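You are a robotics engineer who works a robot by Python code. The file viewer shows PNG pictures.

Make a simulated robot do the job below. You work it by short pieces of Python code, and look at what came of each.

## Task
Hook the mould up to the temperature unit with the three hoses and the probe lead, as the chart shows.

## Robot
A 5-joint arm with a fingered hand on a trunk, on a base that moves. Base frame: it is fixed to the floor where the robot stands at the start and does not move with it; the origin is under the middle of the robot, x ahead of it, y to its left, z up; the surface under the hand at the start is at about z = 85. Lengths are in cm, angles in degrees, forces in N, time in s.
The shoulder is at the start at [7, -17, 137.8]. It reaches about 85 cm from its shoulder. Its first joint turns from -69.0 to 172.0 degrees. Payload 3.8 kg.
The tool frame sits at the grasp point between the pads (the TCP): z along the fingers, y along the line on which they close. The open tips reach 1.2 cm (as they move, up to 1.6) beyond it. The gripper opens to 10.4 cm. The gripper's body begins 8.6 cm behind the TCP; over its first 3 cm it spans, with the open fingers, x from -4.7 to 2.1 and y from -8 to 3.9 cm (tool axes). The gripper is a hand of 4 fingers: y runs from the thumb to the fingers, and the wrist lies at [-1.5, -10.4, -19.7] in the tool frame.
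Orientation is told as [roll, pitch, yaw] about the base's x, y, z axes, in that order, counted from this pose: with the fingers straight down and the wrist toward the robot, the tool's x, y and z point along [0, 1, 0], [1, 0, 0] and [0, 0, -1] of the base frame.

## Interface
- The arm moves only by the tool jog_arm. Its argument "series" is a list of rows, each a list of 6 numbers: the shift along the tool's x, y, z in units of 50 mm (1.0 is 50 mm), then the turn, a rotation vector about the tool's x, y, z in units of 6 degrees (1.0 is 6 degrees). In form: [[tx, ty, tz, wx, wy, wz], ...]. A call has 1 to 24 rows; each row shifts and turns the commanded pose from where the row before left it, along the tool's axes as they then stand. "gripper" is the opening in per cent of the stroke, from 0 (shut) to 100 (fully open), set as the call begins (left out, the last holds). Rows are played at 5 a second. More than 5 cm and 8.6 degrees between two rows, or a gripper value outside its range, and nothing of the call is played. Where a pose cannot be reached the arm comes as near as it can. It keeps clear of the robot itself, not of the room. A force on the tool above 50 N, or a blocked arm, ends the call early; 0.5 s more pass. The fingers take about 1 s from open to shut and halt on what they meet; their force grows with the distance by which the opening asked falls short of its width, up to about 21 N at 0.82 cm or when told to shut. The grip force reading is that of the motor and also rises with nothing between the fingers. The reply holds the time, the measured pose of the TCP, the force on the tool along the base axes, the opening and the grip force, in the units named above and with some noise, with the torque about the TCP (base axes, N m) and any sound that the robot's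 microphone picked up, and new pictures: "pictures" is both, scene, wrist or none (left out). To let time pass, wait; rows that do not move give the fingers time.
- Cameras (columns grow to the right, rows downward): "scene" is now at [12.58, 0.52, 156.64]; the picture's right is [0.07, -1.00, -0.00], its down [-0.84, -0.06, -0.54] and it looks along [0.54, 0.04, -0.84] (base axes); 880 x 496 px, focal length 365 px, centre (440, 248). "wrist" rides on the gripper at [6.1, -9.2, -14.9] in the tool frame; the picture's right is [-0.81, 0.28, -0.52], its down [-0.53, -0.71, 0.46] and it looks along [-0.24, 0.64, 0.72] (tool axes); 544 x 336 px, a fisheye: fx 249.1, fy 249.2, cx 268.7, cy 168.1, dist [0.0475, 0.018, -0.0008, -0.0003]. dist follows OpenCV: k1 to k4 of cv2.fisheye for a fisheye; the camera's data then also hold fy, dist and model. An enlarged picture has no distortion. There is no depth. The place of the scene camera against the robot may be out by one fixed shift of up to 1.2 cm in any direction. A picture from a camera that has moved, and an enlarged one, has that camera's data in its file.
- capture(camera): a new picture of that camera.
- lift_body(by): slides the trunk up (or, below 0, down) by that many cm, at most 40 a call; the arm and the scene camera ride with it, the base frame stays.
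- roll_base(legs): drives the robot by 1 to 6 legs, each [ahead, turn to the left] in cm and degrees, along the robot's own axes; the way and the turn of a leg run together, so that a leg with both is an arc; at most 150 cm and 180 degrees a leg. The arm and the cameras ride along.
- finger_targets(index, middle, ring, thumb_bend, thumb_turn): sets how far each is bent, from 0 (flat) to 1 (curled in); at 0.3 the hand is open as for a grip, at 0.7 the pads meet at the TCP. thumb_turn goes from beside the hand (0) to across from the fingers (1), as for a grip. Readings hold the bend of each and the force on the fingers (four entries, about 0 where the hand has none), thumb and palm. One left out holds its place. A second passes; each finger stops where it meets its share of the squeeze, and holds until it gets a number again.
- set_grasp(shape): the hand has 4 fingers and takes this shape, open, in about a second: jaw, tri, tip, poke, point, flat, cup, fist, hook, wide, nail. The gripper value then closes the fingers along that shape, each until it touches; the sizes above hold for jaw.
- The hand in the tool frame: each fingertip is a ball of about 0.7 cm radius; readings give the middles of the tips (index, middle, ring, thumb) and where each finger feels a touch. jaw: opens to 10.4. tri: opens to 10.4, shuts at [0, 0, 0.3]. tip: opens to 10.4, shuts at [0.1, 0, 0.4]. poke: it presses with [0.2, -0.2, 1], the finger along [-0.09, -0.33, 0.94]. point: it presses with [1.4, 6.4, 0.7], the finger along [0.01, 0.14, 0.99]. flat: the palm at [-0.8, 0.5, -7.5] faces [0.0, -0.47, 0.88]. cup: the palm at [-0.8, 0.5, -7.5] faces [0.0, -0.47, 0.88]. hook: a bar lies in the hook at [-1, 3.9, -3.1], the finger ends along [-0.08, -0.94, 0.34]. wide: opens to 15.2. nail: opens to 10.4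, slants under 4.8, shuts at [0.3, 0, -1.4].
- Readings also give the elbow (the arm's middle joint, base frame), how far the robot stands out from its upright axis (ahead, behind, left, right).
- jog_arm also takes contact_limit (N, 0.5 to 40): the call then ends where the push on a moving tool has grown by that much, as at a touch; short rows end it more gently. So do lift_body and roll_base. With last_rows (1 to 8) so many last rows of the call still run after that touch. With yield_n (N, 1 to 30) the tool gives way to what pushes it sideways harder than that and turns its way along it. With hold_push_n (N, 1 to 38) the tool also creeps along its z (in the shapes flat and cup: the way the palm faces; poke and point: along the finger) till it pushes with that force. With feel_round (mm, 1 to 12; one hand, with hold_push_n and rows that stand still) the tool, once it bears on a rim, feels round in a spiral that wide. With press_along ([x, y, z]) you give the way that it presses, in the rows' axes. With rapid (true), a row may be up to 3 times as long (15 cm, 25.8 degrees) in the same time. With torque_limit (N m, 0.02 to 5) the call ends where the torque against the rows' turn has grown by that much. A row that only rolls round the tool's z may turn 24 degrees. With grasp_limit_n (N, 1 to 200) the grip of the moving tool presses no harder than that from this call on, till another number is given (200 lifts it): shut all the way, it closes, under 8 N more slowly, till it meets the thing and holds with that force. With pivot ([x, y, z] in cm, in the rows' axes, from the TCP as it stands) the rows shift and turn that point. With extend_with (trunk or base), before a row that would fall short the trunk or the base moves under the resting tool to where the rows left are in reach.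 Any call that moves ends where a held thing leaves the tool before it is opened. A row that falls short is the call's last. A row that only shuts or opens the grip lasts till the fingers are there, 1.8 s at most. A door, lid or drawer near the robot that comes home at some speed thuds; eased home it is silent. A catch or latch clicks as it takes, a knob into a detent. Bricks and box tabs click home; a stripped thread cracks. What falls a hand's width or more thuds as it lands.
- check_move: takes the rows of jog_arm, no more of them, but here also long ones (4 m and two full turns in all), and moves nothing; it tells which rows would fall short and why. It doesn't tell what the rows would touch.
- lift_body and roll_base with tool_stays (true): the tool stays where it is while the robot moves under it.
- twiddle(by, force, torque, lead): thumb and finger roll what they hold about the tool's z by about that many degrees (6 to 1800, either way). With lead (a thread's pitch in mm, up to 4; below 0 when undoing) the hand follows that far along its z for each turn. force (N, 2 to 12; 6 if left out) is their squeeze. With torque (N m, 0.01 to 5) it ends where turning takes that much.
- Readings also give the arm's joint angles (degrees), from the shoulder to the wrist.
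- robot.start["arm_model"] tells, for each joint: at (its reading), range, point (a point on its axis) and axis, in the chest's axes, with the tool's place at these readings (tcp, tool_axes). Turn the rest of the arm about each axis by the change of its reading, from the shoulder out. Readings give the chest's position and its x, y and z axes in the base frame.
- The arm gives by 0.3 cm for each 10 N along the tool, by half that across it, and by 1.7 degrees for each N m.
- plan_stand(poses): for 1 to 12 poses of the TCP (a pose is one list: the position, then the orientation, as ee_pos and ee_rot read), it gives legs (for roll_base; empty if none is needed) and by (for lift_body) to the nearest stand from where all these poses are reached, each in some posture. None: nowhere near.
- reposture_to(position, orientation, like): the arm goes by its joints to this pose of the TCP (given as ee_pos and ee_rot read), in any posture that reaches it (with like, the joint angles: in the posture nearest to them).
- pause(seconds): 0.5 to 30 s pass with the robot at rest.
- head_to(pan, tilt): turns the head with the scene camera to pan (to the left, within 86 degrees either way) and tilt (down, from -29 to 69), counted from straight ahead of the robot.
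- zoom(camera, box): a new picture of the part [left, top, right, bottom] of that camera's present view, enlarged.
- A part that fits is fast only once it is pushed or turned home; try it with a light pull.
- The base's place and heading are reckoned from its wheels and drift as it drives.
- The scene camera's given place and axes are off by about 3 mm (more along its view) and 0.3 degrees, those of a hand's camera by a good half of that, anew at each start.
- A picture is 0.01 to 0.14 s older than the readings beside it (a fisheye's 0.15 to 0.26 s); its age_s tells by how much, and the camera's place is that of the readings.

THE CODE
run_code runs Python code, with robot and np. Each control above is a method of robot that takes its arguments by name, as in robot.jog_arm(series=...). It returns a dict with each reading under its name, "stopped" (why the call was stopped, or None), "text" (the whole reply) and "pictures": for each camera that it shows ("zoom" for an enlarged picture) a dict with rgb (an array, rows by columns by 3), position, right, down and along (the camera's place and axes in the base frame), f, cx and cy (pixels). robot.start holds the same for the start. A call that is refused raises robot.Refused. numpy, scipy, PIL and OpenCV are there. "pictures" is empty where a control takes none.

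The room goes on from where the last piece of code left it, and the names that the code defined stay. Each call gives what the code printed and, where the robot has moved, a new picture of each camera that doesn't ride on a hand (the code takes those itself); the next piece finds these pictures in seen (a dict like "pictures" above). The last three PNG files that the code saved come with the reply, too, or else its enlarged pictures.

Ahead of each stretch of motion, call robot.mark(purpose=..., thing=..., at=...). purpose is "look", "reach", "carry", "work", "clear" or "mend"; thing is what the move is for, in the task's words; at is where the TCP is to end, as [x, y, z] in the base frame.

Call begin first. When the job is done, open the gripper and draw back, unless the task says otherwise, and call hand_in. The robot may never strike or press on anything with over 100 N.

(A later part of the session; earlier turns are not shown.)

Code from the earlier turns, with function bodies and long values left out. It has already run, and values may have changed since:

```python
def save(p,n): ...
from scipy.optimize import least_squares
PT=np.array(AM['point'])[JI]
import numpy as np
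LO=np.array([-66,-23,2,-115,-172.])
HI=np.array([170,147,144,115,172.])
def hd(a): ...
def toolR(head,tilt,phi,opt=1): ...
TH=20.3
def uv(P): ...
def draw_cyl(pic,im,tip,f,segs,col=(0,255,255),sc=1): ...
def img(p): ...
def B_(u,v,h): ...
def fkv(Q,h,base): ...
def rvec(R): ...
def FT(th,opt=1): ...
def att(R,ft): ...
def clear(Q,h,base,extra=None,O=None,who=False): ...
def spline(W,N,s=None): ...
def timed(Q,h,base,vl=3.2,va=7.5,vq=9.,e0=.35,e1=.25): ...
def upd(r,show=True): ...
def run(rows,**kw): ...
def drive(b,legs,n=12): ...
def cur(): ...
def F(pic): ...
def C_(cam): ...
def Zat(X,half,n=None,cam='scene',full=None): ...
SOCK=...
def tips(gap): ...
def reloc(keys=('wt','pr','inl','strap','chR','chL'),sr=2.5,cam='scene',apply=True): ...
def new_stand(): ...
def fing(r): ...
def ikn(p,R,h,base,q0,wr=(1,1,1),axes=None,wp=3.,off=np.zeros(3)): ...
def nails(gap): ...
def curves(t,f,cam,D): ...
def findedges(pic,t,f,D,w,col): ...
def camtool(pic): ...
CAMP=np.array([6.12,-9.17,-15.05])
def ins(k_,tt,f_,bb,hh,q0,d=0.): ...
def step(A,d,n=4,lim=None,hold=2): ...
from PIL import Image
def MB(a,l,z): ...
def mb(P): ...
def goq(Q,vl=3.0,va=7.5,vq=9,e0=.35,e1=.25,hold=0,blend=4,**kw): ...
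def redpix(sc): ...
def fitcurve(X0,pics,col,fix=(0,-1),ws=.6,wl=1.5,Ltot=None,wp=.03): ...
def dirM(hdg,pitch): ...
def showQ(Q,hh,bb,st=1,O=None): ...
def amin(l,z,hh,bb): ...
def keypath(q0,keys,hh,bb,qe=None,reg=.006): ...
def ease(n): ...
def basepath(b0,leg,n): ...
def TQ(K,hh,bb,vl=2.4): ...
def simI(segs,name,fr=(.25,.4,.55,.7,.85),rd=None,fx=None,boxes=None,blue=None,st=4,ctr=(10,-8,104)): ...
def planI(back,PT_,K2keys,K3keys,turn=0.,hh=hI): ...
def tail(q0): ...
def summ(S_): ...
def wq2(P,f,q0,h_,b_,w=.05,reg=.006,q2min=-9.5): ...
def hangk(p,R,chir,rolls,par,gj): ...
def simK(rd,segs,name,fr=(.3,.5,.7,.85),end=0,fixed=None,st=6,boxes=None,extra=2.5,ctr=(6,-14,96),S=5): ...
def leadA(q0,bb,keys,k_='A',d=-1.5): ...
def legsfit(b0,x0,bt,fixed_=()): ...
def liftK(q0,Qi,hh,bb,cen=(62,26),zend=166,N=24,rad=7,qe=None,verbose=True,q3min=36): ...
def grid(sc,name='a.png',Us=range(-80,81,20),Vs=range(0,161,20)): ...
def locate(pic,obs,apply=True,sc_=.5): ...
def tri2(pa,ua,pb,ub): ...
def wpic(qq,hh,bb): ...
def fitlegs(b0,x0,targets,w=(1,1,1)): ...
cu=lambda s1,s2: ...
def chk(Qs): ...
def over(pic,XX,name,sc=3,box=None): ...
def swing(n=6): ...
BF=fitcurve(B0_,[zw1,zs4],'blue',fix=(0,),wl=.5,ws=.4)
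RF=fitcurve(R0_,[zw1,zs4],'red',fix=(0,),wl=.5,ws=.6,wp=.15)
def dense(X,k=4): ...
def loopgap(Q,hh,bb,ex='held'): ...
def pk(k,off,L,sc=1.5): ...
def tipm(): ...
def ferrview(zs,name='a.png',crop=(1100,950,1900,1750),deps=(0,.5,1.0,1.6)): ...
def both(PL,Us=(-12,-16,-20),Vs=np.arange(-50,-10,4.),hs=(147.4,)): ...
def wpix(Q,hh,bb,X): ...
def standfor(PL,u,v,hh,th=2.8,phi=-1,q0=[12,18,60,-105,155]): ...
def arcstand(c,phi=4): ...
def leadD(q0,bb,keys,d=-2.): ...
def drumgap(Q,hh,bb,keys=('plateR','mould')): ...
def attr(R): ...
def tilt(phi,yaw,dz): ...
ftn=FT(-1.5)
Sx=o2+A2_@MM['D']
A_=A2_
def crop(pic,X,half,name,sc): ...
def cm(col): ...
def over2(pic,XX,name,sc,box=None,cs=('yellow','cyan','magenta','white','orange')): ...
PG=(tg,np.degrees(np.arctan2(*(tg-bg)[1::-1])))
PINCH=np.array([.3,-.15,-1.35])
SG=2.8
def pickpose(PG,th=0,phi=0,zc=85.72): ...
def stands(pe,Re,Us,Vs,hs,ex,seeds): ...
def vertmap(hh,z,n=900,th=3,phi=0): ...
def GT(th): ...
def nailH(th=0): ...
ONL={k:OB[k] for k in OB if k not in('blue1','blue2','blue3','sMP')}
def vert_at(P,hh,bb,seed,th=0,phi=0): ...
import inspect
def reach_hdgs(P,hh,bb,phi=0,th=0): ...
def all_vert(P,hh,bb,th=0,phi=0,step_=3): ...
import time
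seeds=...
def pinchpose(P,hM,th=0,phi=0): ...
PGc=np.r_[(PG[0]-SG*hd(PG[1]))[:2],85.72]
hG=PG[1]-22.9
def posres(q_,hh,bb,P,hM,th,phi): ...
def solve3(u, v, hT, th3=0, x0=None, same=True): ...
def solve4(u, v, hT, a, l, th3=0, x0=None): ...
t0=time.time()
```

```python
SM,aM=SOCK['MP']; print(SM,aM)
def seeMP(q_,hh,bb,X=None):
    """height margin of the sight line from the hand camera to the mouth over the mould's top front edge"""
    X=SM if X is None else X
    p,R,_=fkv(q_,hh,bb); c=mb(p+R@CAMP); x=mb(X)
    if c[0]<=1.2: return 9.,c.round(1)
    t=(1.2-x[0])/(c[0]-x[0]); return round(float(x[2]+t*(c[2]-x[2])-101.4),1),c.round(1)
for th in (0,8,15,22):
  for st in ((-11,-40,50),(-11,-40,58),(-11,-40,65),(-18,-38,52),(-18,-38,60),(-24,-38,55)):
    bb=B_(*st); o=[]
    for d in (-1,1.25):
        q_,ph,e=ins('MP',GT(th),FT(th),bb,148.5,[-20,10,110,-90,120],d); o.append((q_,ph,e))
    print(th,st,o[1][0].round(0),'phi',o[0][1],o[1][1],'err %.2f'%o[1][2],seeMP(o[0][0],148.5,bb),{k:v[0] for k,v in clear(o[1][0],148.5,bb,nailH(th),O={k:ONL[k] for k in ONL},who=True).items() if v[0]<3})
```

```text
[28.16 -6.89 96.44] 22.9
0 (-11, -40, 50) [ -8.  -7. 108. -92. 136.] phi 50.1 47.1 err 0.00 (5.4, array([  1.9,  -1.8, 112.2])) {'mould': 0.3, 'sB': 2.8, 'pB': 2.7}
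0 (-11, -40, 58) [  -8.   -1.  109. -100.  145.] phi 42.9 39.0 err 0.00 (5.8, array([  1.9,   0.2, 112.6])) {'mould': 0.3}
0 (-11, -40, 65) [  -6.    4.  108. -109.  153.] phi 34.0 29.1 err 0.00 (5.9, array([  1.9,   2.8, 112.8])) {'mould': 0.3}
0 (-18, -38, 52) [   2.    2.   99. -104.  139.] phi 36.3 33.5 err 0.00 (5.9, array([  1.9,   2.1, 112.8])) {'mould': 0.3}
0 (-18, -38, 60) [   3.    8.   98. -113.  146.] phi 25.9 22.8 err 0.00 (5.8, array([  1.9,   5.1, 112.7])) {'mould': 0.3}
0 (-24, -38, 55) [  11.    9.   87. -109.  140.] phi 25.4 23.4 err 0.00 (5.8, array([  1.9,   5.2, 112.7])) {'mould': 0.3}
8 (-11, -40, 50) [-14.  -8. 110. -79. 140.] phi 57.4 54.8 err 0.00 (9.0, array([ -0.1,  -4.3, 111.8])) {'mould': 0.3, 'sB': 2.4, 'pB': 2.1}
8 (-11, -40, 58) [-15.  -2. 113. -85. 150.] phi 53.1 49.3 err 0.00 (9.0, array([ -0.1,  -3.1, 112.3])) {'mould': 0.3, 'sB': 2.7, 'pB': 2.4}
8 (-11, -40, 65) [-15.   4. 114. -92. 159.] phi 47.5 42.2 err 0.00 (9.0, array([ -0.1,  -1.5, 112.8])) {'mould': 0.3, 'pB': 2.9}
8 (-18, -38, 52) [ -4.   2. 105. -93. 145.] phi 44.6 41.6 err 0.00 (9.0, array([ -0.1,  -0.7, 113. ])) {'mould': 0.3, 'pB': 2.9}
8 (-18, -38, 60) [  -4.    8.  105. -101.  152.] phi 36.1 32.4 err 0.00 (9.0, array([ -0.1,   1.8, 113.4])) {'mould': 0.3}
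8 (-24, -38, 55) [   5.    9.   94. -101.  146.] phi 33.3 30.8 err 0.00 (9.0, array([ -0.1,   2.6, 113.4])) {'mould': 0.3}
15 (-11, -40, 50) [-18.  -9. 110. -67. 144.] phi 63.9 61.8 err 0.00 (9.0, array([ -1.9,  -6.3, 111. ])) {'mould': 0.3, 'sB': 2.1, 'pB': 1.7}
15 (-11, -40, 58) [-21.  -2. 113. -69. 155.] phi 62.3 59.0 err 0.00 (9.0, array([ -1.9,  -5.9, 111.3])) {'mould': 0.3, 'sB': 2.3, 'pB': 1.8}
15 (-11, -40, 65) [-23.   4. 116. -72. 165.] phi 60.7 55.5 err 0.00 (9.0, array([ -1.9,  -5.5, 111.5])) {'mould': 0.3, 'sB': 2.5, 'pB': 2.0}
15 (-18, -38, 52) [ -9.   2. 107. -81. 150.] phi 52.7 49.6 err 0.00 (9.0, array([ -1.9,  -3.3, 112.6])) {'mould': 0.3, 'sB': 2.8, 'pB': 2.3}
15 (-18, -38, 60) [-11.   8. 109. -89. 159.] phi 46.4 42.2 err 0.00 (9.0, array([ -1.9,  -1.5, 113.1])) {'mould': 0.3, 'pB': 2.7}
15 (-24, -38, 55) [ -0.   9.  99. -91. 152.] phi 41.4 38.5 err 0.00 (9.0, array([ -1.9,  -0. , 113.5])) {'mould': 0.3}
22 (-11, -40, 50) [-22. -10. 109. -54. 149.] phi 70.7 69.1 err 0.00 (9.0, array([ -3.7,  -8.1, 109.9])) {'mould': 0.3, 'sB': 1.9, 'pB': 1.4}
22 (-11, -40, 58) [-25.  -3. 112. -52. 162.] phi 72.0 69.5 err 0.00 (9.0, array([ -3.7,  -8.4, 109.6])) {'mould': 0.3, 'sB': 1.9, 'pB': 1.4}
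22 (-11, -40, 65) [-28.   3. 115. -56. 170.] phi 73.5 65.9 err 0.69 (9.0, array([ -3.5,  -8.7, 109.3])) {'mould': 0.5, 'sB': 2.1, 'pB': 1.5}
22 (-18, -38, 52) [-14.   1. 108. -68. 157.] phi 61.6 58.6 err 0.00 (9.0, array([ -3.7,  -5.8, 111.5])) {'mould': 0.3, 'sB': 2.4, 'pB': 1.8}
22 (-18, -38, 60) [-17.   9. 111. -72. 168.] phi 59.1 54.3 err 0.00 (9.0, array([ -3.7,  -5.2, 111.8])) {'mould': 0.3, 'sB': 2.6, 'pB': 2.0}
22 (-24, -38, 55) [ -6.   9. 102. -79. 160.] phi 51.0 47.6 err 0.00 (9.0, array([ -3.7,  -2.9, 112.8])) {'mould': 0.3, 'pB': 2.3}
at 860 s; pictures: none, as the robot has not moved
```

```python
th=0
for u,v in ((-14,-20),(-14,-30),(-14,-40),(-20,-20),(-20,-30),(-20,-40),(-26,-20),(-26,-30),(-26,-40),(-32,-30),(-32,-40),(-38,-35)):
    best=None
    for H in range(30,90,1):
        bb=B_(u,v,H); q_,ph,e=ins('MP',GT(0),FT(0),bb,148.5,[0,10,100,-100,130],1.25)
        if e<.02 and q_[3]>=-110 and q_[4]<165 and (best is None or ph<best[1]): best=(H,ph,q_,bb)
    if best: print((u,v),best[0],'phi',best[1],best[2].round(0),loopgap(best[2],148.5,best[3],nailH(0))[:2])
print(np.array([mb(x) for x in RF]).round(1).tolist()); print(np.array([mb(x) for x in BF]).round(1).tolist())
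```

```text
(-14, -20) 47 phi 22.6 [ -18.   10.  117. -110.  137.] [[(-1.3, 14)], [(-1.4, 7)]]
(-14, -30) 54 phi 27.4 [ -11.    6.  112. -109.  142.] [[(-1.5, 14)], [(-1.2, 7)]]
(-14, -40) 62 phi 28.1 [  -1.    5.  103. -109.  149.] [[(-1.5, 14)], [(-1.2, 7)]]
(-20, -20) 41 phi 23.2 [  -7.   11.  108. -110.  129.] [[(-1.3, 14)], [(-1.3, 7)]]
(-20, -30) 49 phi 26.1 [  -1.    8.  102. -109.  136.] [[(-1.5, 14)], [(-1.3, 7)]]
(-20, -40) 58 phi 25.4 [   7.    7.   92. -109.  144.] [[(-1.5, 14)], [(-1.3, 7)]]
(-26, -20) 41 phi 19.5 [   2.   14.   97. -110.  126.] [[(-1.1, 14)], [(-1.5, 7)]]
(-26, -30) 49 phi 21.1 [   8.   11.   90. -110.  134.] [[(-1.2, 14)], [(-1.4, 7)]]
(-26, -40) 58 phi 19.8 [  16.   11.   79. -109.  141.] [[(-1.1, 14)], [(-1.5, 7)]]
(-32, -30) 53 phi 13.4 [  16.   18.   76. -109.  133.] [[(-1.0, 7)], [(-1.5, 7)]]
(-32, -40) 66 phi 6.6 [  24.   21.   60. -110.  140.] [[(-0.6, 7)], [(-1.3, 7)]]
(-38, -35) 89 phi -20.0 [ 30.  40.  12. -97. 138.] [[(0.8, 12)], [(-0.4, 11)]]
[[-4.2, 0.0, 89.5], [-6.0, -0.6, 89.9], [-7.0, -1.0, 92.2], [-7.3, -2.0, 93.7], [-7.0, -2.5, 95.4], [-6.4, -2.7, 97.1], [-5.3, -2.8, 98.6], [-3.7, -2.6, 99.7], [-2.0, -2.1, 100.6], [-0.2, -1.4, 101.3], [1.4, -0.6, 102.0], [3.1, 0.5, 102.6], [4.6, 1.6, 103.0], [6.2, 2.8, 103.5], [8.0, 3.5, 104.1], [9.8, 3.4, 104.4], [11.4, 2.7, 103.9], [13.1, 1.9, 103.1]]
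[[-4.2, -6.0, 89.5], [-5.7, -6.2, 90.2], [-6.2, -5.8, 92.3], [-5.6, -5.0, 94.3], [-4.9, -4.2, 95.9], [-4.3, -3.7, 97.3], [-2.9, -1.9, 98.3], [-1.1, -0.9, 99.9], [0.3, 0.1, 102.7], [1.1, 1.6, 103.0], [2.5, 2.6, 103.8], [4.0, 3.1, 105.4], [5.1, 3.7, 107.0], [6.5, 4.3, 108.8], [8.1, 4.1, 110.2], [9.5, 3.7, 110.7], [10.1, 3.1, 110.8], [11.2, 3.7, 110.7], [12.7, 3.9, 110.0], [13.3, 2.3, 107.9], [14.4, 3.1, 106.3], [15.0, 3.5, 104.5]]
at 860 s; pictures: none, as the robot has not moved
```

```python
def solve5(bb,hT,x0=None,lmax=-29):
    # x: h1,h3,a,l,phi2,th1,qa(5),qb(5),qc(5)
    x0=np.array([125,138,27,-32,0,0, -55,90,60,10,125, -55,100,65,45,80, 18,35,55,-95,118],float) if x0 is None else x0
    lo=np.r_[110,115,8,-50,-18,-14,np.tile(np.r_[LO[:2]+4,34,-110,LO[4]+6],3)]; hi=np.r_[148,148.3,42,lmax,18,14,np.tile(np.r_[HI[:3]-6,108,HI[4]-6],3)]
    def g(x):
        P=MB(x[2],x[3],85.72)
        return np.r_[posres(x[6:11],x[0],bb,PGc,hG+180,x[5],0),posres(x[11:16],x[0],bb,P,hT+180,x[5],x[4]),posres(x[16:21],x[1],bb,P,hT,0,0),.003*x[4],.004*x[5],.002*(x[18]-55),.002*(x[19]+90),.003*(x[6]+55),.003*(x[11]+55)]
    r=least_squares(g,np.clip(x0,lo+.01,hi-.01),bounds=(lo,hi),max_nfev=150); return r.x,np.abs(r.fun[:18]).max()
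q,h,b=cur()
for s_ in (6,):
  for turn in (12,16,20,24,28):
    bb=drive(b,[[s_,turn]],1)[-1]
    for hT in (-10,5):
        x,e=solve5(bb,hT); print(uv(bb).round(1),round(bb[2]-TH,1),hT,'err %.2f'%e,x[:6].round(1),x[6:11].round(0),x[11:16].round(0),x[16:].round(0),drumgap(x[16:],x[1],bb)[0])
```

```text
[ -9.9 -30.7] 39.1 -10 err 0.00 [121.8 140.2  27.  -32.1  -0.9   1.9] [-60. 105.  67.   8. 130.] [-56. 101.  68.  49.  67.] [ 17.  33.  52. -93. 120.] {'plateR': 3.92, 'mould': 7.24}
[ -9.9 -30.7] 39.1 5 err 0.00 [122.  142.8  24.8 -33.8  -1.1   1.1] [-60. 105.  67.   7. 130.] [-60. 103.  64.  59.  53.] [  6.  34.  62. -85. 113.] {'plateR': 3.27, 'mould': 6.34}
[-10.1 -30.6] 43.1 -10 err 0.00 [123.6 142.7  27.5 -29.   -0.8   1.6] [-60.  99.  64.   8. 127.] [-56.  98.  68.  46.  67.] [ 19.  32.  43. -88. 123.] {'plateR': 2.3, 'mould': 5.5}
[-10.1 -30.6] 43.1 5 err 0.00 [123.8 143.6  25.2 -29.3  -1.3   0.9] [-60.  99.  64.   7. 127.] [-60. 100.  67.  54.  54.] [  6.  33.  60. -86. 116.] {'plateR': 0.66, 'mould': 3.58}
[-10.2 -30.4] 47.1 -10 err 1.24 [123.8 148.3  24.3 -29.  -12.8   9.3] [-54.  90.  56.  20. 124.] [-52.  86.  60.  63.  64.] [ 15.  31.  34. -77. 128.] {'plateR': 0.63, 'mould': 3.95}
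[-10.2 -30.4] 47.1 5 err 0.00 [125.3 148.3  24.8 -29.   -3.3   1. ] [-59.  93.  61.   9. 124.] [-60.  94.  64.  56.  52.] [  8.  32.  45. -74. 119.] {'plateR': 0.18, 'mould': 3.17}
[-10.3 -30.3] 51.1 -10 err 3.93 [125.4 148.3  24.4 -29.  -12.4   9.4] [-54.  84.  51.  23. 122.] [-53.  81.  55.  65.  63.] [ 12.  32.  34. -77. 132.] {'plateR': -0.41, 'mould': 2.62}
[-10.3 -30.3] 51.1 5 err 1.36 [127.3 148.3  27.2 -29.    2.3  -3.2] [-61.  89.  60.   5. 122.] [-62.  92.  61.  51.  50.] [ 11.  34.  34. -69. 119.] {'plateR': 1.04, 'mould': 4.37}
[-10.5 -30.1] 55.1 -10 err 6.43 [126.6 148.3  24.3 -29.  -12.6   9.5] [-53.  79.  45.  26. 120.] [-53.  77.  50.  69.  61.] [  9.  33.  34. -77. 135.] {'plateR': -0.88, 'mould': 1.17}
[-10.5 -30.1] 55.1 5 err 3.91 [128.5 148.3  27.1 -29.    1.6  -3.8] [-60.  83.  56.   7. 119.] [-62.  86.  57.  53.  47.] [  8.  35.  34. -68. 123.] {'plateR': 0.07, 'mould': 3.04}
at 860 s; pictures: none, as the robot has not moved
```

```python
q,h,b=cur(); p,R,k=fkv(q,h,b); print(mb(p),att(R,ftn))
LEG1=[6,11]; b1=drive(b,[LEG1],1)[-1]; print(uv(b1),b1[2]-TH)
x,e=solve5(b1,-8); print(e,x[:6].round(1),x[6:11].round(0),x[11:16].round(0),x[16:].round(0),drumgap(x[16:],x[1],b1)[0]); X5=x
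h1=x[0]; qa=x[6:11]
pe,Re=pinchpose(PGc,hG+180,x[5],0)
qhov=ikn(pe+[0,0,6]-1.5*hd(TH-10),Re,h1,b1,qa); ph,Rh,kh=fkv(qhov,h1,b1); print('hover',qhov,attr(Rh),mb(ph),'elbow',uv(kh['El']),kh['El'][2], wpix(qhov,h1,b1,PGc))
KQ=keypath(q,[((-5.8,-14.2,93.5),0,0,.03),((-7.5,-19,101),0,0,.01)],h,b)
qm=np.array([-35,38,104,-58,112.])
KQ=KQ+[qm,qhov]
Qr=spline(KQ,25,s=[0,9,22,65,140]); showQ(Qr,h,b,2)
print([uv(fkv(y,h,b)[0]).round(0).tolist() for y in Qr[::4]])
print(chk(timed(Qr,h,b)[:24])); print(len(timed(Qr,h,b)))
```

```text
[ -4.84 -11.42  90.15] [21.6  2.6 39.2]
[ -9.91 -30.78] 38.14659410404511
5.329880864699205e-05 [121.4 140.5  26.5 -33.6  -1.    1.9] [-60. 107.  67.   8. 130.] [-56. 102.  66.  52.  64.] [ 15.  33.  54. -91. 118.] {'plateR': 4.76, 'mould': 8.06}
hover [-56.34 106.13  58.15  24.69 129.73] [125.39   8.21   1.59] [ 39.46 -38.44  88.55] elbow [ 33.66 -59.55] 124.18784994271067 [240. 236.]
[-16  -2 108 -90 114] [ -4.8 -11.4  90.1] hdgM -1 pitch 3 phi 39 {'sD': 1.3}
[ -18    2  120 -103  114] [ -6.1 -15.2  95. ] hdgM 0 pitch 1 phi 35 {}
[ -26    8  137 -108  116] [ -7.6 -19.4 101.5] hdgM 2 pitch 8 phi 32 {}
[ -31   16  140 -102  116] [ -6.9 -22.7 102.3] hdgM 7 pitch 13 phi 28 {}
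[-33  24 130 -87 115] [ -4. -27.  98.] hdgM 16 pitch 16 phi 22 {}
[-34  33 114 -69 113] [ -0.5 -34.3  92.3] hdgM 26 pitch 16 phi 14 {}
[-36  42  98 -50 112] [  3.  -43.9  89.4] hdgM 35 pitch 16 phi 7 {}
[-38  52  85 -34 112] [  6.7 -52.9  90.5] hdgM 45 pitch 15 phi 0 {}
[-41  62  76 -20 114] [ 10.9 -59.6  94.6] hdgM 54 pitch 13 phi -4 {'carton': 1.4}
[-44  73  69  -7 117] [ 15.5 -63.1 100.2] hdgM 64 pitch 12 phi -7 {'carton': 0.2}
[-48  84  64   4 121] [ 20.2 -63.1 105.9] hdgM 73 pitch 11 phi -6 {}
[-52  95  61  15 125] [ 24.4 -60.2 110.9] hdgM 83 pitch 10 phi -4 {}
[-56 106  58  25 130] [ 27.5 -55.1 114.6] hdgM 91 pitch 10 phi 2 {}
[[20.0, -31.0], [18.0, -39.0], [21.0, -46.0], [29.0, -63.0], [38.0, -78.0], [47.0, -81.0], [54.0, -73.0]]
every row is in reach
33
at 860 s; pictures: scene
```

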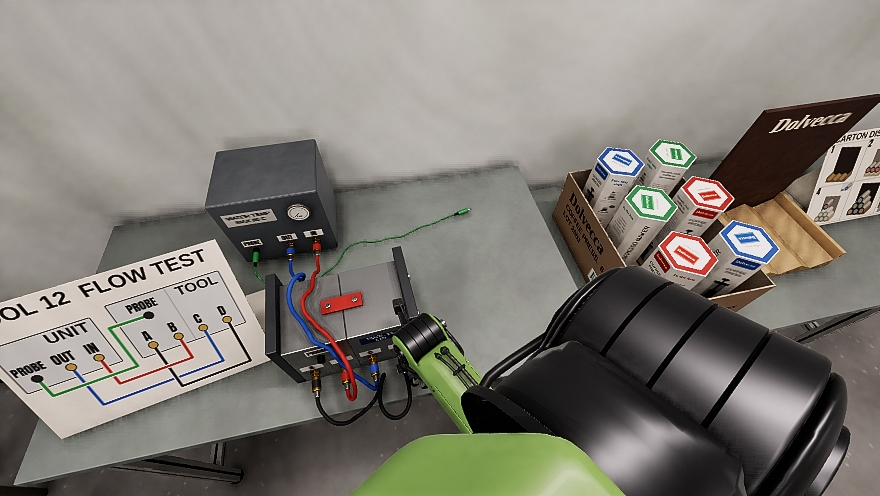

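```python
def posik(P,qref,hh,bb,w=(1,1,1,1,1),reg=.02):
    def g(x): return np.r_[fkv(x,hh,bb)[0]-P,reg*np.array(w)*(x-qref),.5*max(x[2]-136,0),.5*max(-108-x[3],0),.5*max(36-x[2],0),.5*max(-60-x[0],0)]
    return least_squares(g,np.clip(qref,LO+3.1,HI-3.1),bounds=(LO+3,HI-3)).x
pend=mb(fkv(qa,h,b)[0]); print(pend)
KQ=keypath(q,[((-5.8,-14.0,93.5),0,0,.03),((-7.0,-18.5,100.5),3,3,.01)],h,b)
k2=KQ[-1]
for w_,P_ in ((.25,(-3,-27,106)),(.52,(6.5,-37,109.5)),(.78,(17,-46.5,110.5))):
    KQ.append(posik(MB(*P_),k2+(qa-k2)*w_,h,b,w=(1,1,1,1,3)))
KQ.append(qa)
Qr=spline(KQ,37); showQ(Qr,h,b,2)
Qt=timed(Qr,h,b); print(len(Qt),chk(Qt[:25]))
print(chk(np.vstack([Qt[0:24:2],Qt[24:]])[:25]))
```

```text
[ 26.47 -54.7  110.45]
[-16  -2 108 -90 114] [ -4.8 -11.4  90.1] hdgM -1 pitch 3 phi 39 {'sD': 1.3}
[ -18    1  118 -102  114] [ -6.1 -14.4  94.3] hdgM 0 pitch 0 phi 35 {}
[ -23    5  132 -108  114] [ -7.2 -17.6  99.7] hdgM 2 pitch 5 phi 33 {}
[ -24   19  138 -109  112] [ -4.  -24.2 103.3] hdgM 12 pitch 12 phi 22 {}
[ -26   36  139 -107  112] [  0.4 -31.3 106.6] hdgM 24 pitch 14 phi 7 {}
[ -31   51  140 -103  114] [  3.1 -35.9 109.4] hdgM 35 pitch 13 phi -4 {}
[-38  64 139 -95 118] [  5.  -37.6 110.5] hdgM 46 pitch 11 phi -9 {}
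[-44  73 136 -83 122] [  6.3 -37.2 109.7] hdgM 56 pitch 10 phi -9 {}
[-48  80 131 -67 124] [  7.6 -35.6 107.8] hdgM 65 pitch 12 phi -5 {}
[-50  84 124 -48 126] [  8.9 -33.9 105.9] hdgM 73 pitch 18 phi -0 {}
[-51  85 115 -27 127] [ 10.2 -32.9 105. ] hdgM 79 pitch 25 phi 4 {}
[-50  86 105  -6 127] [ 11.3 -33.1 105.3] hdgM 85 pitch 33 phi 8 {}
[-48  86  95  12 127] [ 12.3 -34.5 106.6] hdgM 90 pitch 39 phi 10 {}
[-47  86  86  27 127] [ 13.  -37.  108.3] hdgM 94 pitch 44 phi 10 {}
[-47  86  78  38 127] [ 13.9 -40.2 109.7] hdgM 96 pitch 45 phi 9 {}
[-47  89  72  41 127] [ 15.3 -43.8 110.4] hdgM 96 pitch 42 phi 9 {}
[-50  93  68  37 127] [ 18.  -47.6 110.3] hdgM 93 pitch 33 phi 8 {}
[-54  99  67  24 129] [ 21.9 -51.5 110. ] hdgM 90 pitch 19 phi 6 {}
[-60 107  67   8 130] [ 26.5 -54.7 110.4] hdgM 87 pitch 3 phi -0 {}
38 every row is in reach
would fall short: row 12 (row 12: the arm can't take that pose from this posture; short by 1.0 cm and 7.0 degrees; another posture of the arm reaches the last pose; with extend_with the robot looks for a place from which the rows are in reach)
at 860 s; pictures: scene
```

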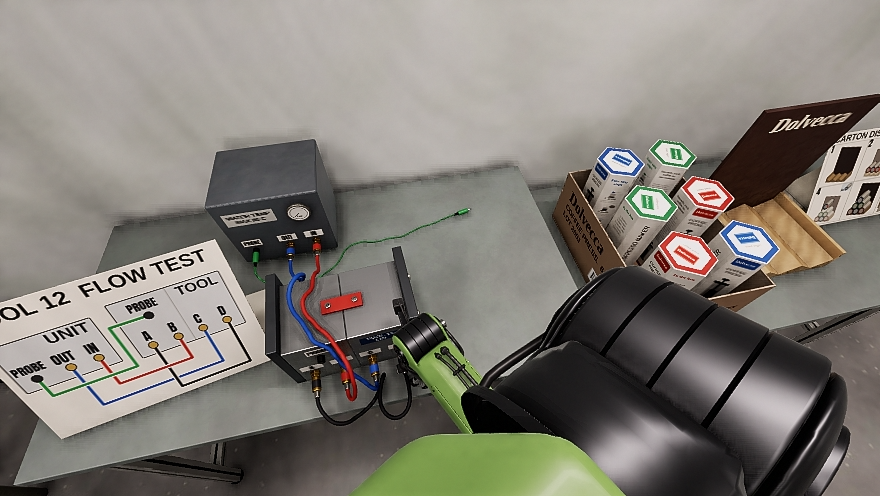

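```python
def optpath(Q0_,hh,bb,pen,fixed=(0,),wj=.05,wp=1.,wr=.25,nfev=60):
    Q0_=np.array(Q0_,float); n=len(Q0_); fr=[i for i in range(n-1) if i not in fixed]
    def un(x): Q=Q0_.copy(); Q[fr]=x.reshape(-1,5); return Q
    def g(x):
        Q=un(x); p,R,k=fkv(Q,hh,bb); dr=np.degrees(rvec(R[1:]@np.swapaxes(R[:-1],1,2)))
        return np.concatenate([wj*np.diff(Q,axis=0).ravel(),3*wj*np.diff(Q,2,axis=0).ravel(),.3*wp*np.diff(p,axis=0).ravel(),wp*np.diff(p,2,axis=0).ravel(),.5*wr*dr.ravel(),wr*np.diff(dr,axis=0).ravel(),
            np.maximum(36-Q[:,2],0),np.maximum(Q[:,2]-136,0),np.maximum(np.abs(Q[:,3])-109,0),np.maximum(-61-Q[:,0],0),np.maximum(-9-Q[:,1],0),pen(Q,p,R,k)])
    return un(least_squares(g,Q0_[fr].ravel(),max_nfev=nfev).x)
KQ=keypath(q,[((-5.8,-14.0,93.5),0,0,.03),((-6.6,-18.0,98.0),3,3,.01)],h,b)
Qi=np.vstack([KQ[:2],np.linspace(KQ[2],qa,12)])
def pen(Q,p,R,k):
    v=p[:,:2]@hd(TH+90)[:2]; zmin=np.interp(np.arange(len(Q)),[0,1,2,4,8,13],[0,0,96,99,101,105])
    return np.r_[2*np.maximum(zmin-p[:,2],0),2*np.maximum(-73-v,0),2*np.maximum(3.5-clear(Q[2:],h,b,tips(3)),0)]
Qo=optpath(Qi,h,b,pen,fixed=(0,1)); Qr=spline(Qo,40,s=np.arange(len(Qo))); showQ(Qr,h,b,3)
Qt=timed(Qr,h,b); print(len(Qt)); print(chk(timed(Qr,h,b,vl=4.2,va=8.4,vq=14,e0=1,e1=1)[:25]),len(timed(Qr,h,b,vl=4.2,va=8.4,vq=14,e0=1,e1=1)))
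```

```text
[-16  -2 108 -90 114] [ -4.8 -11.4  90.1] hdgM -1 pitch 3 phi 39 {'sD': 1.3}
[ -17    1  116 -100  114] [ -5.8 -14.   93.5] hdgM 0 pitch 0 phi 36 {}
[ -19    5  122 -104  112] [ -5.5 -17.   96. ] hdgM 3 pitch 2 phi 32 {}
[ -21   11  126 -103  110] [ -4.2 -20.3  97.7] hdgM 8 pitch 7 phi 28 {}
[-23  18 129 -99 109] [ -2.2 -23.7  99. ] hdgM 14 pitch 12 phi 23 {}
[-27  26 129 -91 109] [  0.3 -27.2  99.9] hdgM 22 pitch 16 phi 17 {}
[-30  36 127 -81 110] [  3.2 -30.7 100.6] hdgM 31 pitch 20 phi 10 {}
[-34  47 123 -71 113] [  6.4 -34.2 101.2] hdgM 41 pitch 22 phi 4 {}
[-37  58 118 -59 116] [  9.8 -37.7 102. ] hdgM 51 pitch 21 phi -1 {}
[-41  69 110 -46 120] [ 13.3 -41.1 102.9] hdgM 60 pitch 20 phi -5 {}
[-45  80 102 -34 124] [ 16.9 -44.6 104.1] hdgM 68 pitch 17 phi -6 {}
[-49  90  92 -20 127] [ 20.3 -48.  105.7] hdgM 76 pitch 13 phi -6 {}
[-54  99  80  -6 129] [ 23.6 -51.4 107.8] hdgM 82 pitch 8 phi -4 {}
[-60 107  67   8 130] [ 26.5 -54.7 110.4] hdgM 87 pitch 3 phi -0 {}
23
every row is in reach 16
at 860 s; pictures: scene
```

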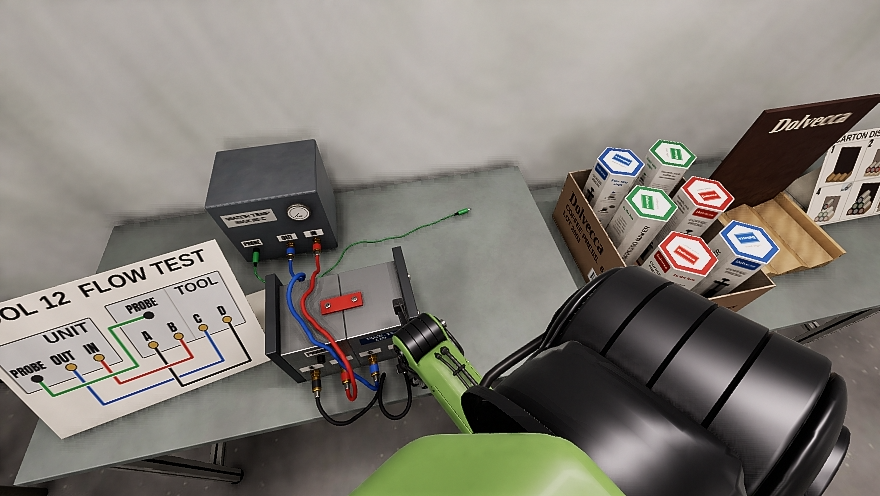

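```python
zg=Zat(PGc,25,'g.png'); im=img(zg); draw_cyl(F(zg),im,PG[0],hd(PG[1]),[(0,.25),(1.25,.72),(4.4,.72),(5.55,.35)]); im.save('g.png')
robot.mark(purpose='work',thing='black hose plug in mould D',at=list(fkv(*cur())[0]-.4*A_[:,0]))
r=step(A_,[-.45,.1,0],n=2)
Zat(Sx-1.5*A_[:,0],50,'d.png','wrist');
```

```text
t 860.7 stop None pos [27.7, -17.69, 90.1] rot [1.8, 39.5, -60.4] F [4.0, 6.9, -2.2] gap 0.42 gf 10.8 q [-16.5  -1.7 108.3 -89.3 114.3] base [ -1.85 -35.9   53.38] h 147.42
    ['mean force: [4.33, 6.72, -2.09]', 'touch: [[0.86, 1.36, 0.09], -, -, [1.39, 0.34, 0.03]]', "joints allow a turn about the tool's z of: [0.0, 0.0]"]
cmd [-0.45  0.1   0.  ] moved [0.18 0.15 0.01] F [ 6.61  4.48 -2.11] ff 8.7 13.1 [0.76, 1.72, 0.46] [1.25, -0.1, 0.11]
at 861 s; pictures: scene, g.png, d.png
```

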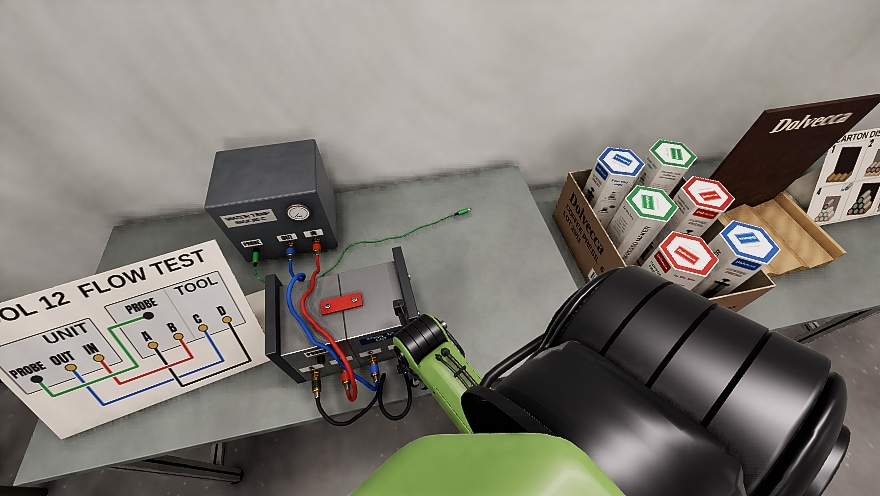

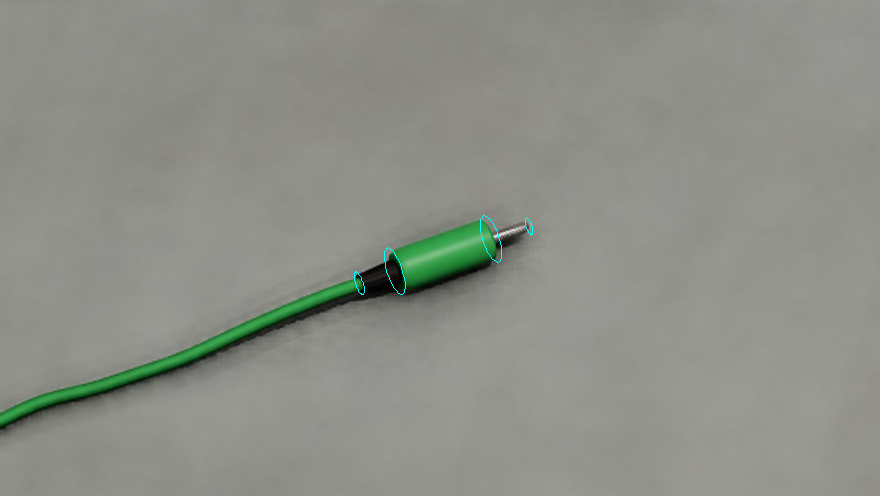

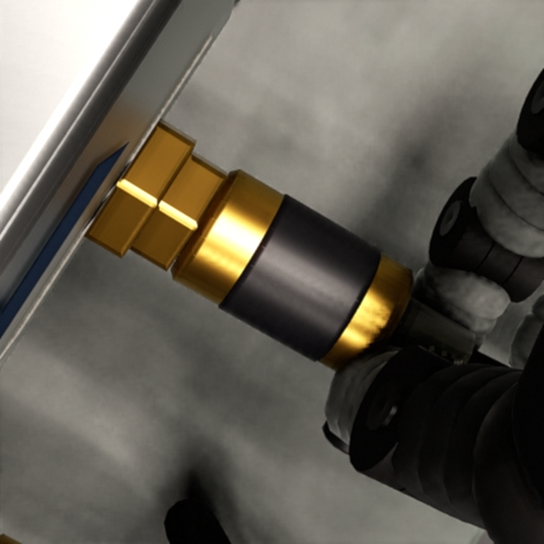

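```python
q,h,b=cur(); robot.mark(purpose='clear',thing='black hose plug in mould D',at=list(fkv(Qr[4],h,b)[0]))
r=run([[0]*6]*3,gripper=30); fing(r)
robot.mark(purpose='reach',thing='probe lead plug',at=list(fkv(qa,h,b)[0]))
r=goq(Qr,vl=3.4,va=7.5,vq=9,e0=.25,blend=6)
Zat(MB(-4,-6,90),60,'d.png');
```

```text
t 862.8 stop None pos [27.42, -18.2, 90.1] rot [1.3, 39.1, -60.8] F [-0.5, -0.1, -0.3] gap 3.18 gf 0.0 q [-16.9  -1.6 108.5 -89.8 114.4] base [ -2.06 -36.04  53.38] h 147.51
    ['mean force: [0.55, 0.78, -0.25]', "joints allow a turn about the tool's z of: [0.0, 0.0]"]
   tips [[0.79, 2.2, 0.39], [-0.87, 2.34, 0.37], [-2.46, -0.73, -5.55], [-0.04, -2.41, 0.31]] ff [0.0, 0.0, 0.1, 0.0, 0.0, 0.1] bend [0.58, 0.58, 0.95, 0.58, 1.0]
t 867.5 stop None pos [76.07, -40.61, 110.39] rot [2.1, 0.0, 25.9] F [0.2, -0.2, 0.0] gap 3.18 gf 0.0 q [-59.8 106.2  67.6   7.2 130.3] base [ -1.96 -36.09  53.38] h 147.52
    ["joints allow a turn about the tool's z of: [0.0, 0.0]"]
at 867 s; pictures: scene, d.png
```

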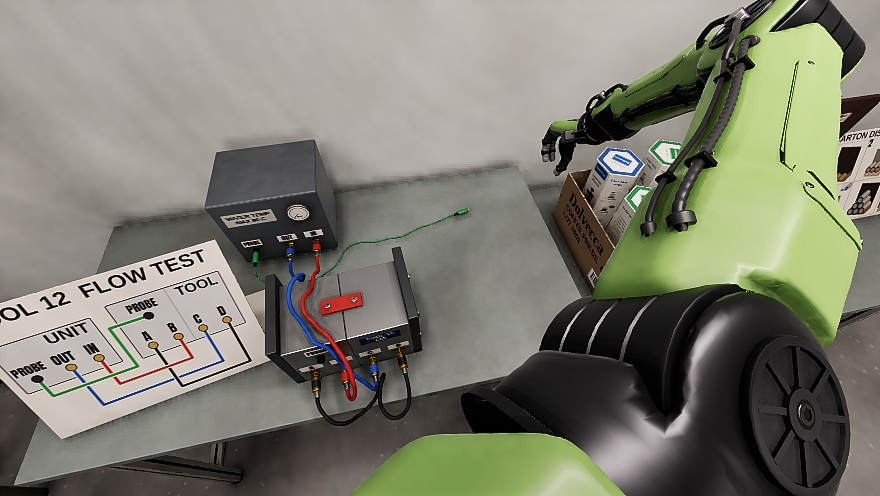

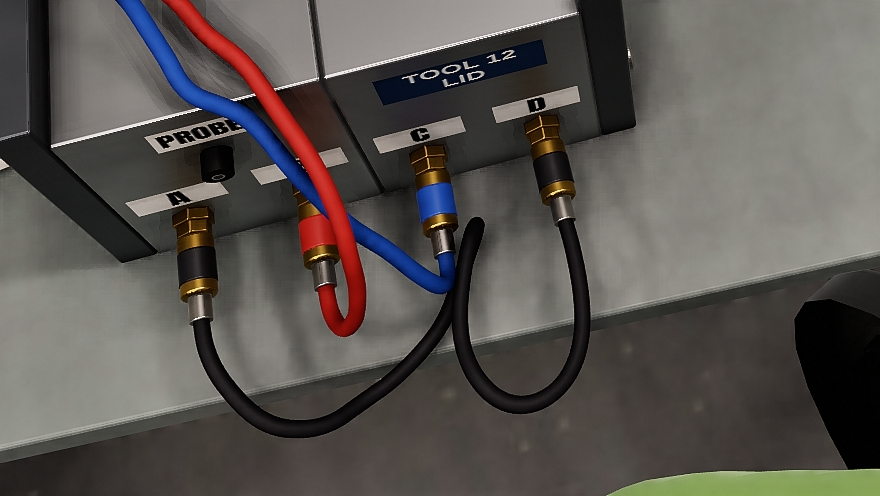

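```python
q,h,b=cur(); robot.mark(purpose='reach',thing='probe lead plug',at=list(fkv(q,h,drive(b,[LEG1],1)[-1])[0]))
r=upd(robot.roll_base(legs=[LEG1])); new_stand(); reloc(sr=4)
q,h,b=cur(); print(uv(b),b[2]-TH,mb(fkv(q,h,b)[0]))
zg=Zat(PGc,25); im=img(zg); draw_cyl(F(zg),im,PG[0],hd(PG[1]),[(0,.25),(1.25,.72),(4.4,.72),(5.55,.35)]); im.save('g.png')
w=C_('wrist'); save(w,'w.png')
```

```text
t 869.2 stop None pos [78.35, -20.28, 110.46] rot [2.0, -0.1, 37.2] F [-0.2, 0.6, 0.1] gap 3.18 gf 0.0 q [-59.9 106.4  67.5   7.2 130.5] base [  0.98 -31.1   64.72] h 147.61
   wt 0.96 -0.36 0.0;   pr 0.97 -0.36 0.0;   inl 0.98 -0.32 -0.08;   strap 0.92 -0.2 -0.08;   chR 0.97 -0.28 0.0;   chL 0.97 -0.4 0.12;
 drift [ 0.28 -1.37 -6.23] res 0.03 6
[-10.09 -30.89] 38.182495038292515 [ 38.15 -38.34 110.48]
at 869 s; pictures: scene, g.png, w.png
```

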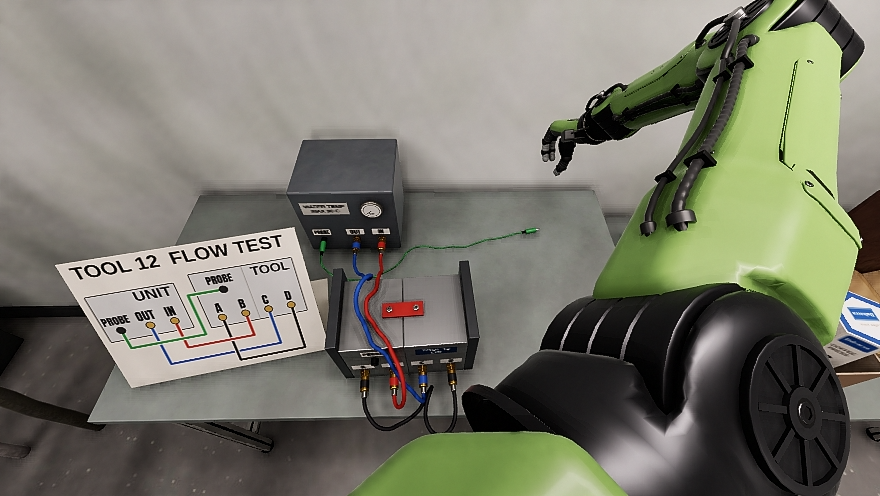

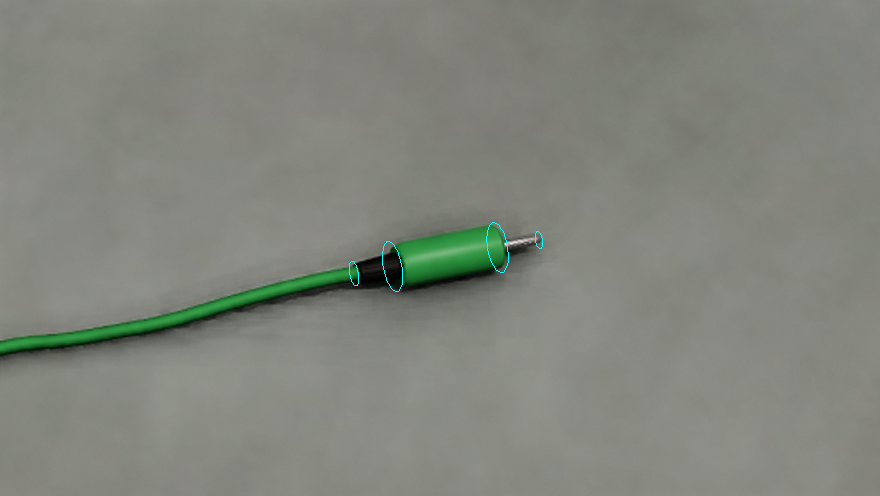

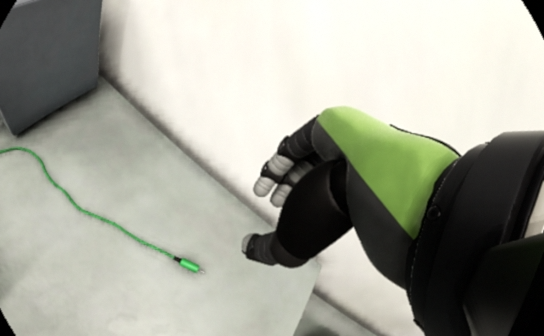

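```python
q,h,b=cur(); b1=b.copy()
def pickq(P,hM,hh,bb,q0,wth=.02,wphi=.3,wh=1.):
    """pinch at P with the given heading; tilt about the pinch line is nearly free"""
    def g(x):
        p,R,_=fkv(x,hh,bb); a=attr(R); dh=(a[0]-22.9-hM+180)%360-180
        return np.r_[3*(p+R@PINCH-P),wh*dh,wphi*a[2],wth*a[1],.5*max(34-x[2],0),.5*max(-110-x[3],0)]
    r=least_squares(g,np.clip(q0,LO+2.1,HI-2.1),bounds=(LO+2,HI-2)); p,R,_=fkv(r.x,hh,bb); a=attr(R); a[0]-=22.9
    return r.x,a.round(1),(p+R@PINCH-P).round(2)
for hh in (117,119,120,121,122,123,124,126): print(hh,*pickq(PGc,hG+180,hh,b,qa))
print()
for hh in (119,121,123):
    for a,l in ((27,-33),(28,-32),(26,-34)):
        print(hh,(a,l),*pickq(MB(a,l,85.72),175,hh,b,X5[11:16],wth=.3,wphi=.02))
```

```text
117 [-51.04 100.97  60.05  25.68 132.18] [98.4 16.4  0. ] [ 0.  0. -0.]
119 [-54.74 103.18  63.34  17.79 130.97] [98.4 10.1  0. ] [ 0.  0. -0.]
120 [-56.92 104.64  65.    13.47 130.66] [98.4  6.6  0. ] [ 0.  0. -0.]
121 [-59.39 106.37  66.58   8.99 130.66] [98.4  2.9 -0. ] [ 0.  0. -0.]
122 [-62.16 108.39  67.98   4.47 131.04] [98.4 -0.9  0. ] [-0. -0.  0.]
123 [-64.   109.64  70.54  -2.04 130.22] [98.4 -5.2 -1.3] [-0.06 -0.03  0.08]
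124 [-64.   109.34  74.24  -9.37 127.53] [98.5 -8.9 -3.4] [-0.38 -0.18  0.52]
126 [-64.   108.52  76.63 -12.68 126.02] [ 98.4 -10.2  -3.7] [-1.19 -0.59  1.8 ]

119 (27, -33) [-51.96  99.82  64.19  58.07  61.45] [-185.     0.    -6.8] [ 0.  0. -0.]
119 (28, -32) [-53.91 103.81  65.41  54.52  63.87] [-185.     0.    -2.6] [ 0.  0. -0.]
119 (26, -34) [-50.22  96.13  62.57  61.92  59.32] [-185.     0.1  -10.7] [ 0.  0. -0.]
121 (27, -33) [-56.53 103.46  66.36  51.89  62.31] [-185.     0.    -0.3] [ 0.  0. -0.]
121 (28, -32) [-58.53 107.58  67.1   48.82  65.09] [-185.    -0.     3.7] [-0. -0.  0.]
121 (26, -34) [-54.74  99.57  65.12  55.41  59.8 ] [-185.     0.    -4.2] [ 0.  0. -0.]
123 (27, -33) [-61.38 107.65  68.19  45.66  64.01] [-185.    -0.     6.5] [-0. -0.  0.]
123 (28, -32) [-63.42 111.8   68.31  43.3   67.09] [-185.    -0.    10.2] [-0. -0.  0.]
123 (26, -34) [-59.49 103.6   67.49  48.64  61.12] [-185.    -0.     2.7] [-0. -0.  0.]
at 869 s; pictures: none, as the robot has not moved
```

```python
zw=Zat(PGc,22,None,'wrist'); im=img(zw).resize((1088,1088),Image.LANCZOS); draw_cyl(F(zw),im,PG[0],hd(PG[1]),[(0,.25),(1.25,.72),(4.4,.72),(5.55,.35)],sc=2); im.save('g.png')
p1,R1=camtool(zw); p,R,_=fkv(*cur()); print(p1-p,np.degrees(rvec(R1@R.T)))
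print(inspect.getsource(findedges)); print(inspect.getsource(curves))
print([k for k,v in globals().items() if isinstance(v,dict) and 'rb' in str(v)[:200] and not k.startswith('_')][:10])
```

```text
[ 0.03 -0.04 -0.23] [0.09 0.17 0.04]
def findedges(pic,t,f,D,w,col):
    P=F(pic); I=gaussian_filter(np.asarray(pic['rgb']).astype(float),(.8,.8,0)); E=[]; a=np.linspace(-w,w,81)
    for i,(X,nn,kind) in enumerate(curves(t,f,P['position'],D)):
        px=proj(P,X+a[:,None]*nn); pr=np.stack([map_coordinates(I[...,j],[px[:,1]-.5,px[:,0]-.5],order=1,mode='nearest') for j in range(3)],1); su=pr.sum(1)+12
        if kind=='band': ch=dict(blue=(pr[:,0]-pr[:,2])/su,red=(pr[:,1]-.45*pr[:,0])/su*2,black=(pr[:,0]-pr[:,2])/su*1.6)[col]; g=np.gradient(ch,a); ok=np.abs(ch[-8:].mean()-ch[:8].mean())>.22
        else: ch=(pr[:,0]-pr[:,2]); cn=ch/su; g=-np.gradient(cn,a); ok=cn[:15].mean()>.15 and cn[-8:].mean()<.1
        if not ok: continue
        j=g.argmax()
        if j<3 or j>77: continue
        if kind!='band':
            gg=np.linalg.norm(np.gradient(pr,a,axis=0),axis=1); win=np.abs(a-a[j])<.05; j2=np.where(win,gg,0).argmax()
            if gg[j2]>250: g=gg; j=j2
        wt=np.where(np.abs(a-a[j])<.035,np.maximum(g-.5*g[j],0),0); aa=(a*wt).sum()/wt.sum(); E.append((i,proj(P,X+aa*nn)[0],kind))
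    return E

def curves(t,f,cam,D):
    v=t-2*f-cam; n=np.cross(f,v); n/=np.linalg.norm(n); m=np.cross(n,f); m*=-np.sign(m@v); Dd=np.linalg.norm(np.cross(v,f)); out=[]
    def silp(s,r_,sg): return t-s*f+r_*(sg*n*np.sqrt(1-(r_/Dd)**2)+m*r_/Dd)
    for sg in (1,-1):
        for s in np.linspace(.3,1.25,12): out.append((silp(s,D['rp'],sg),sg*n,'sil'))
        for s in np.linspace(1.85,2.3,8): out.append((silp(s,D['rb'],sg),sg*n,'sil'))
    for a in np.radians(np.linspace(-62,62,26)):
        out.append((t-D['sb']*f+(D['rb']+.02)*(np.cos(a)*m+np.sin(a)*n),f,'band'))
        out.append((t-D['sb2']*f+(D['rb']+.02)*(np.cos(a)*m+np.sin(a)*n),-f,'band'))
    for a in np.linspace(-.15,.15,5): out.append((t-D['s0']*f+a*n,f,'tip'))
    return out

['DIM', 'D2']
at 869 s; pictures: g.png
```

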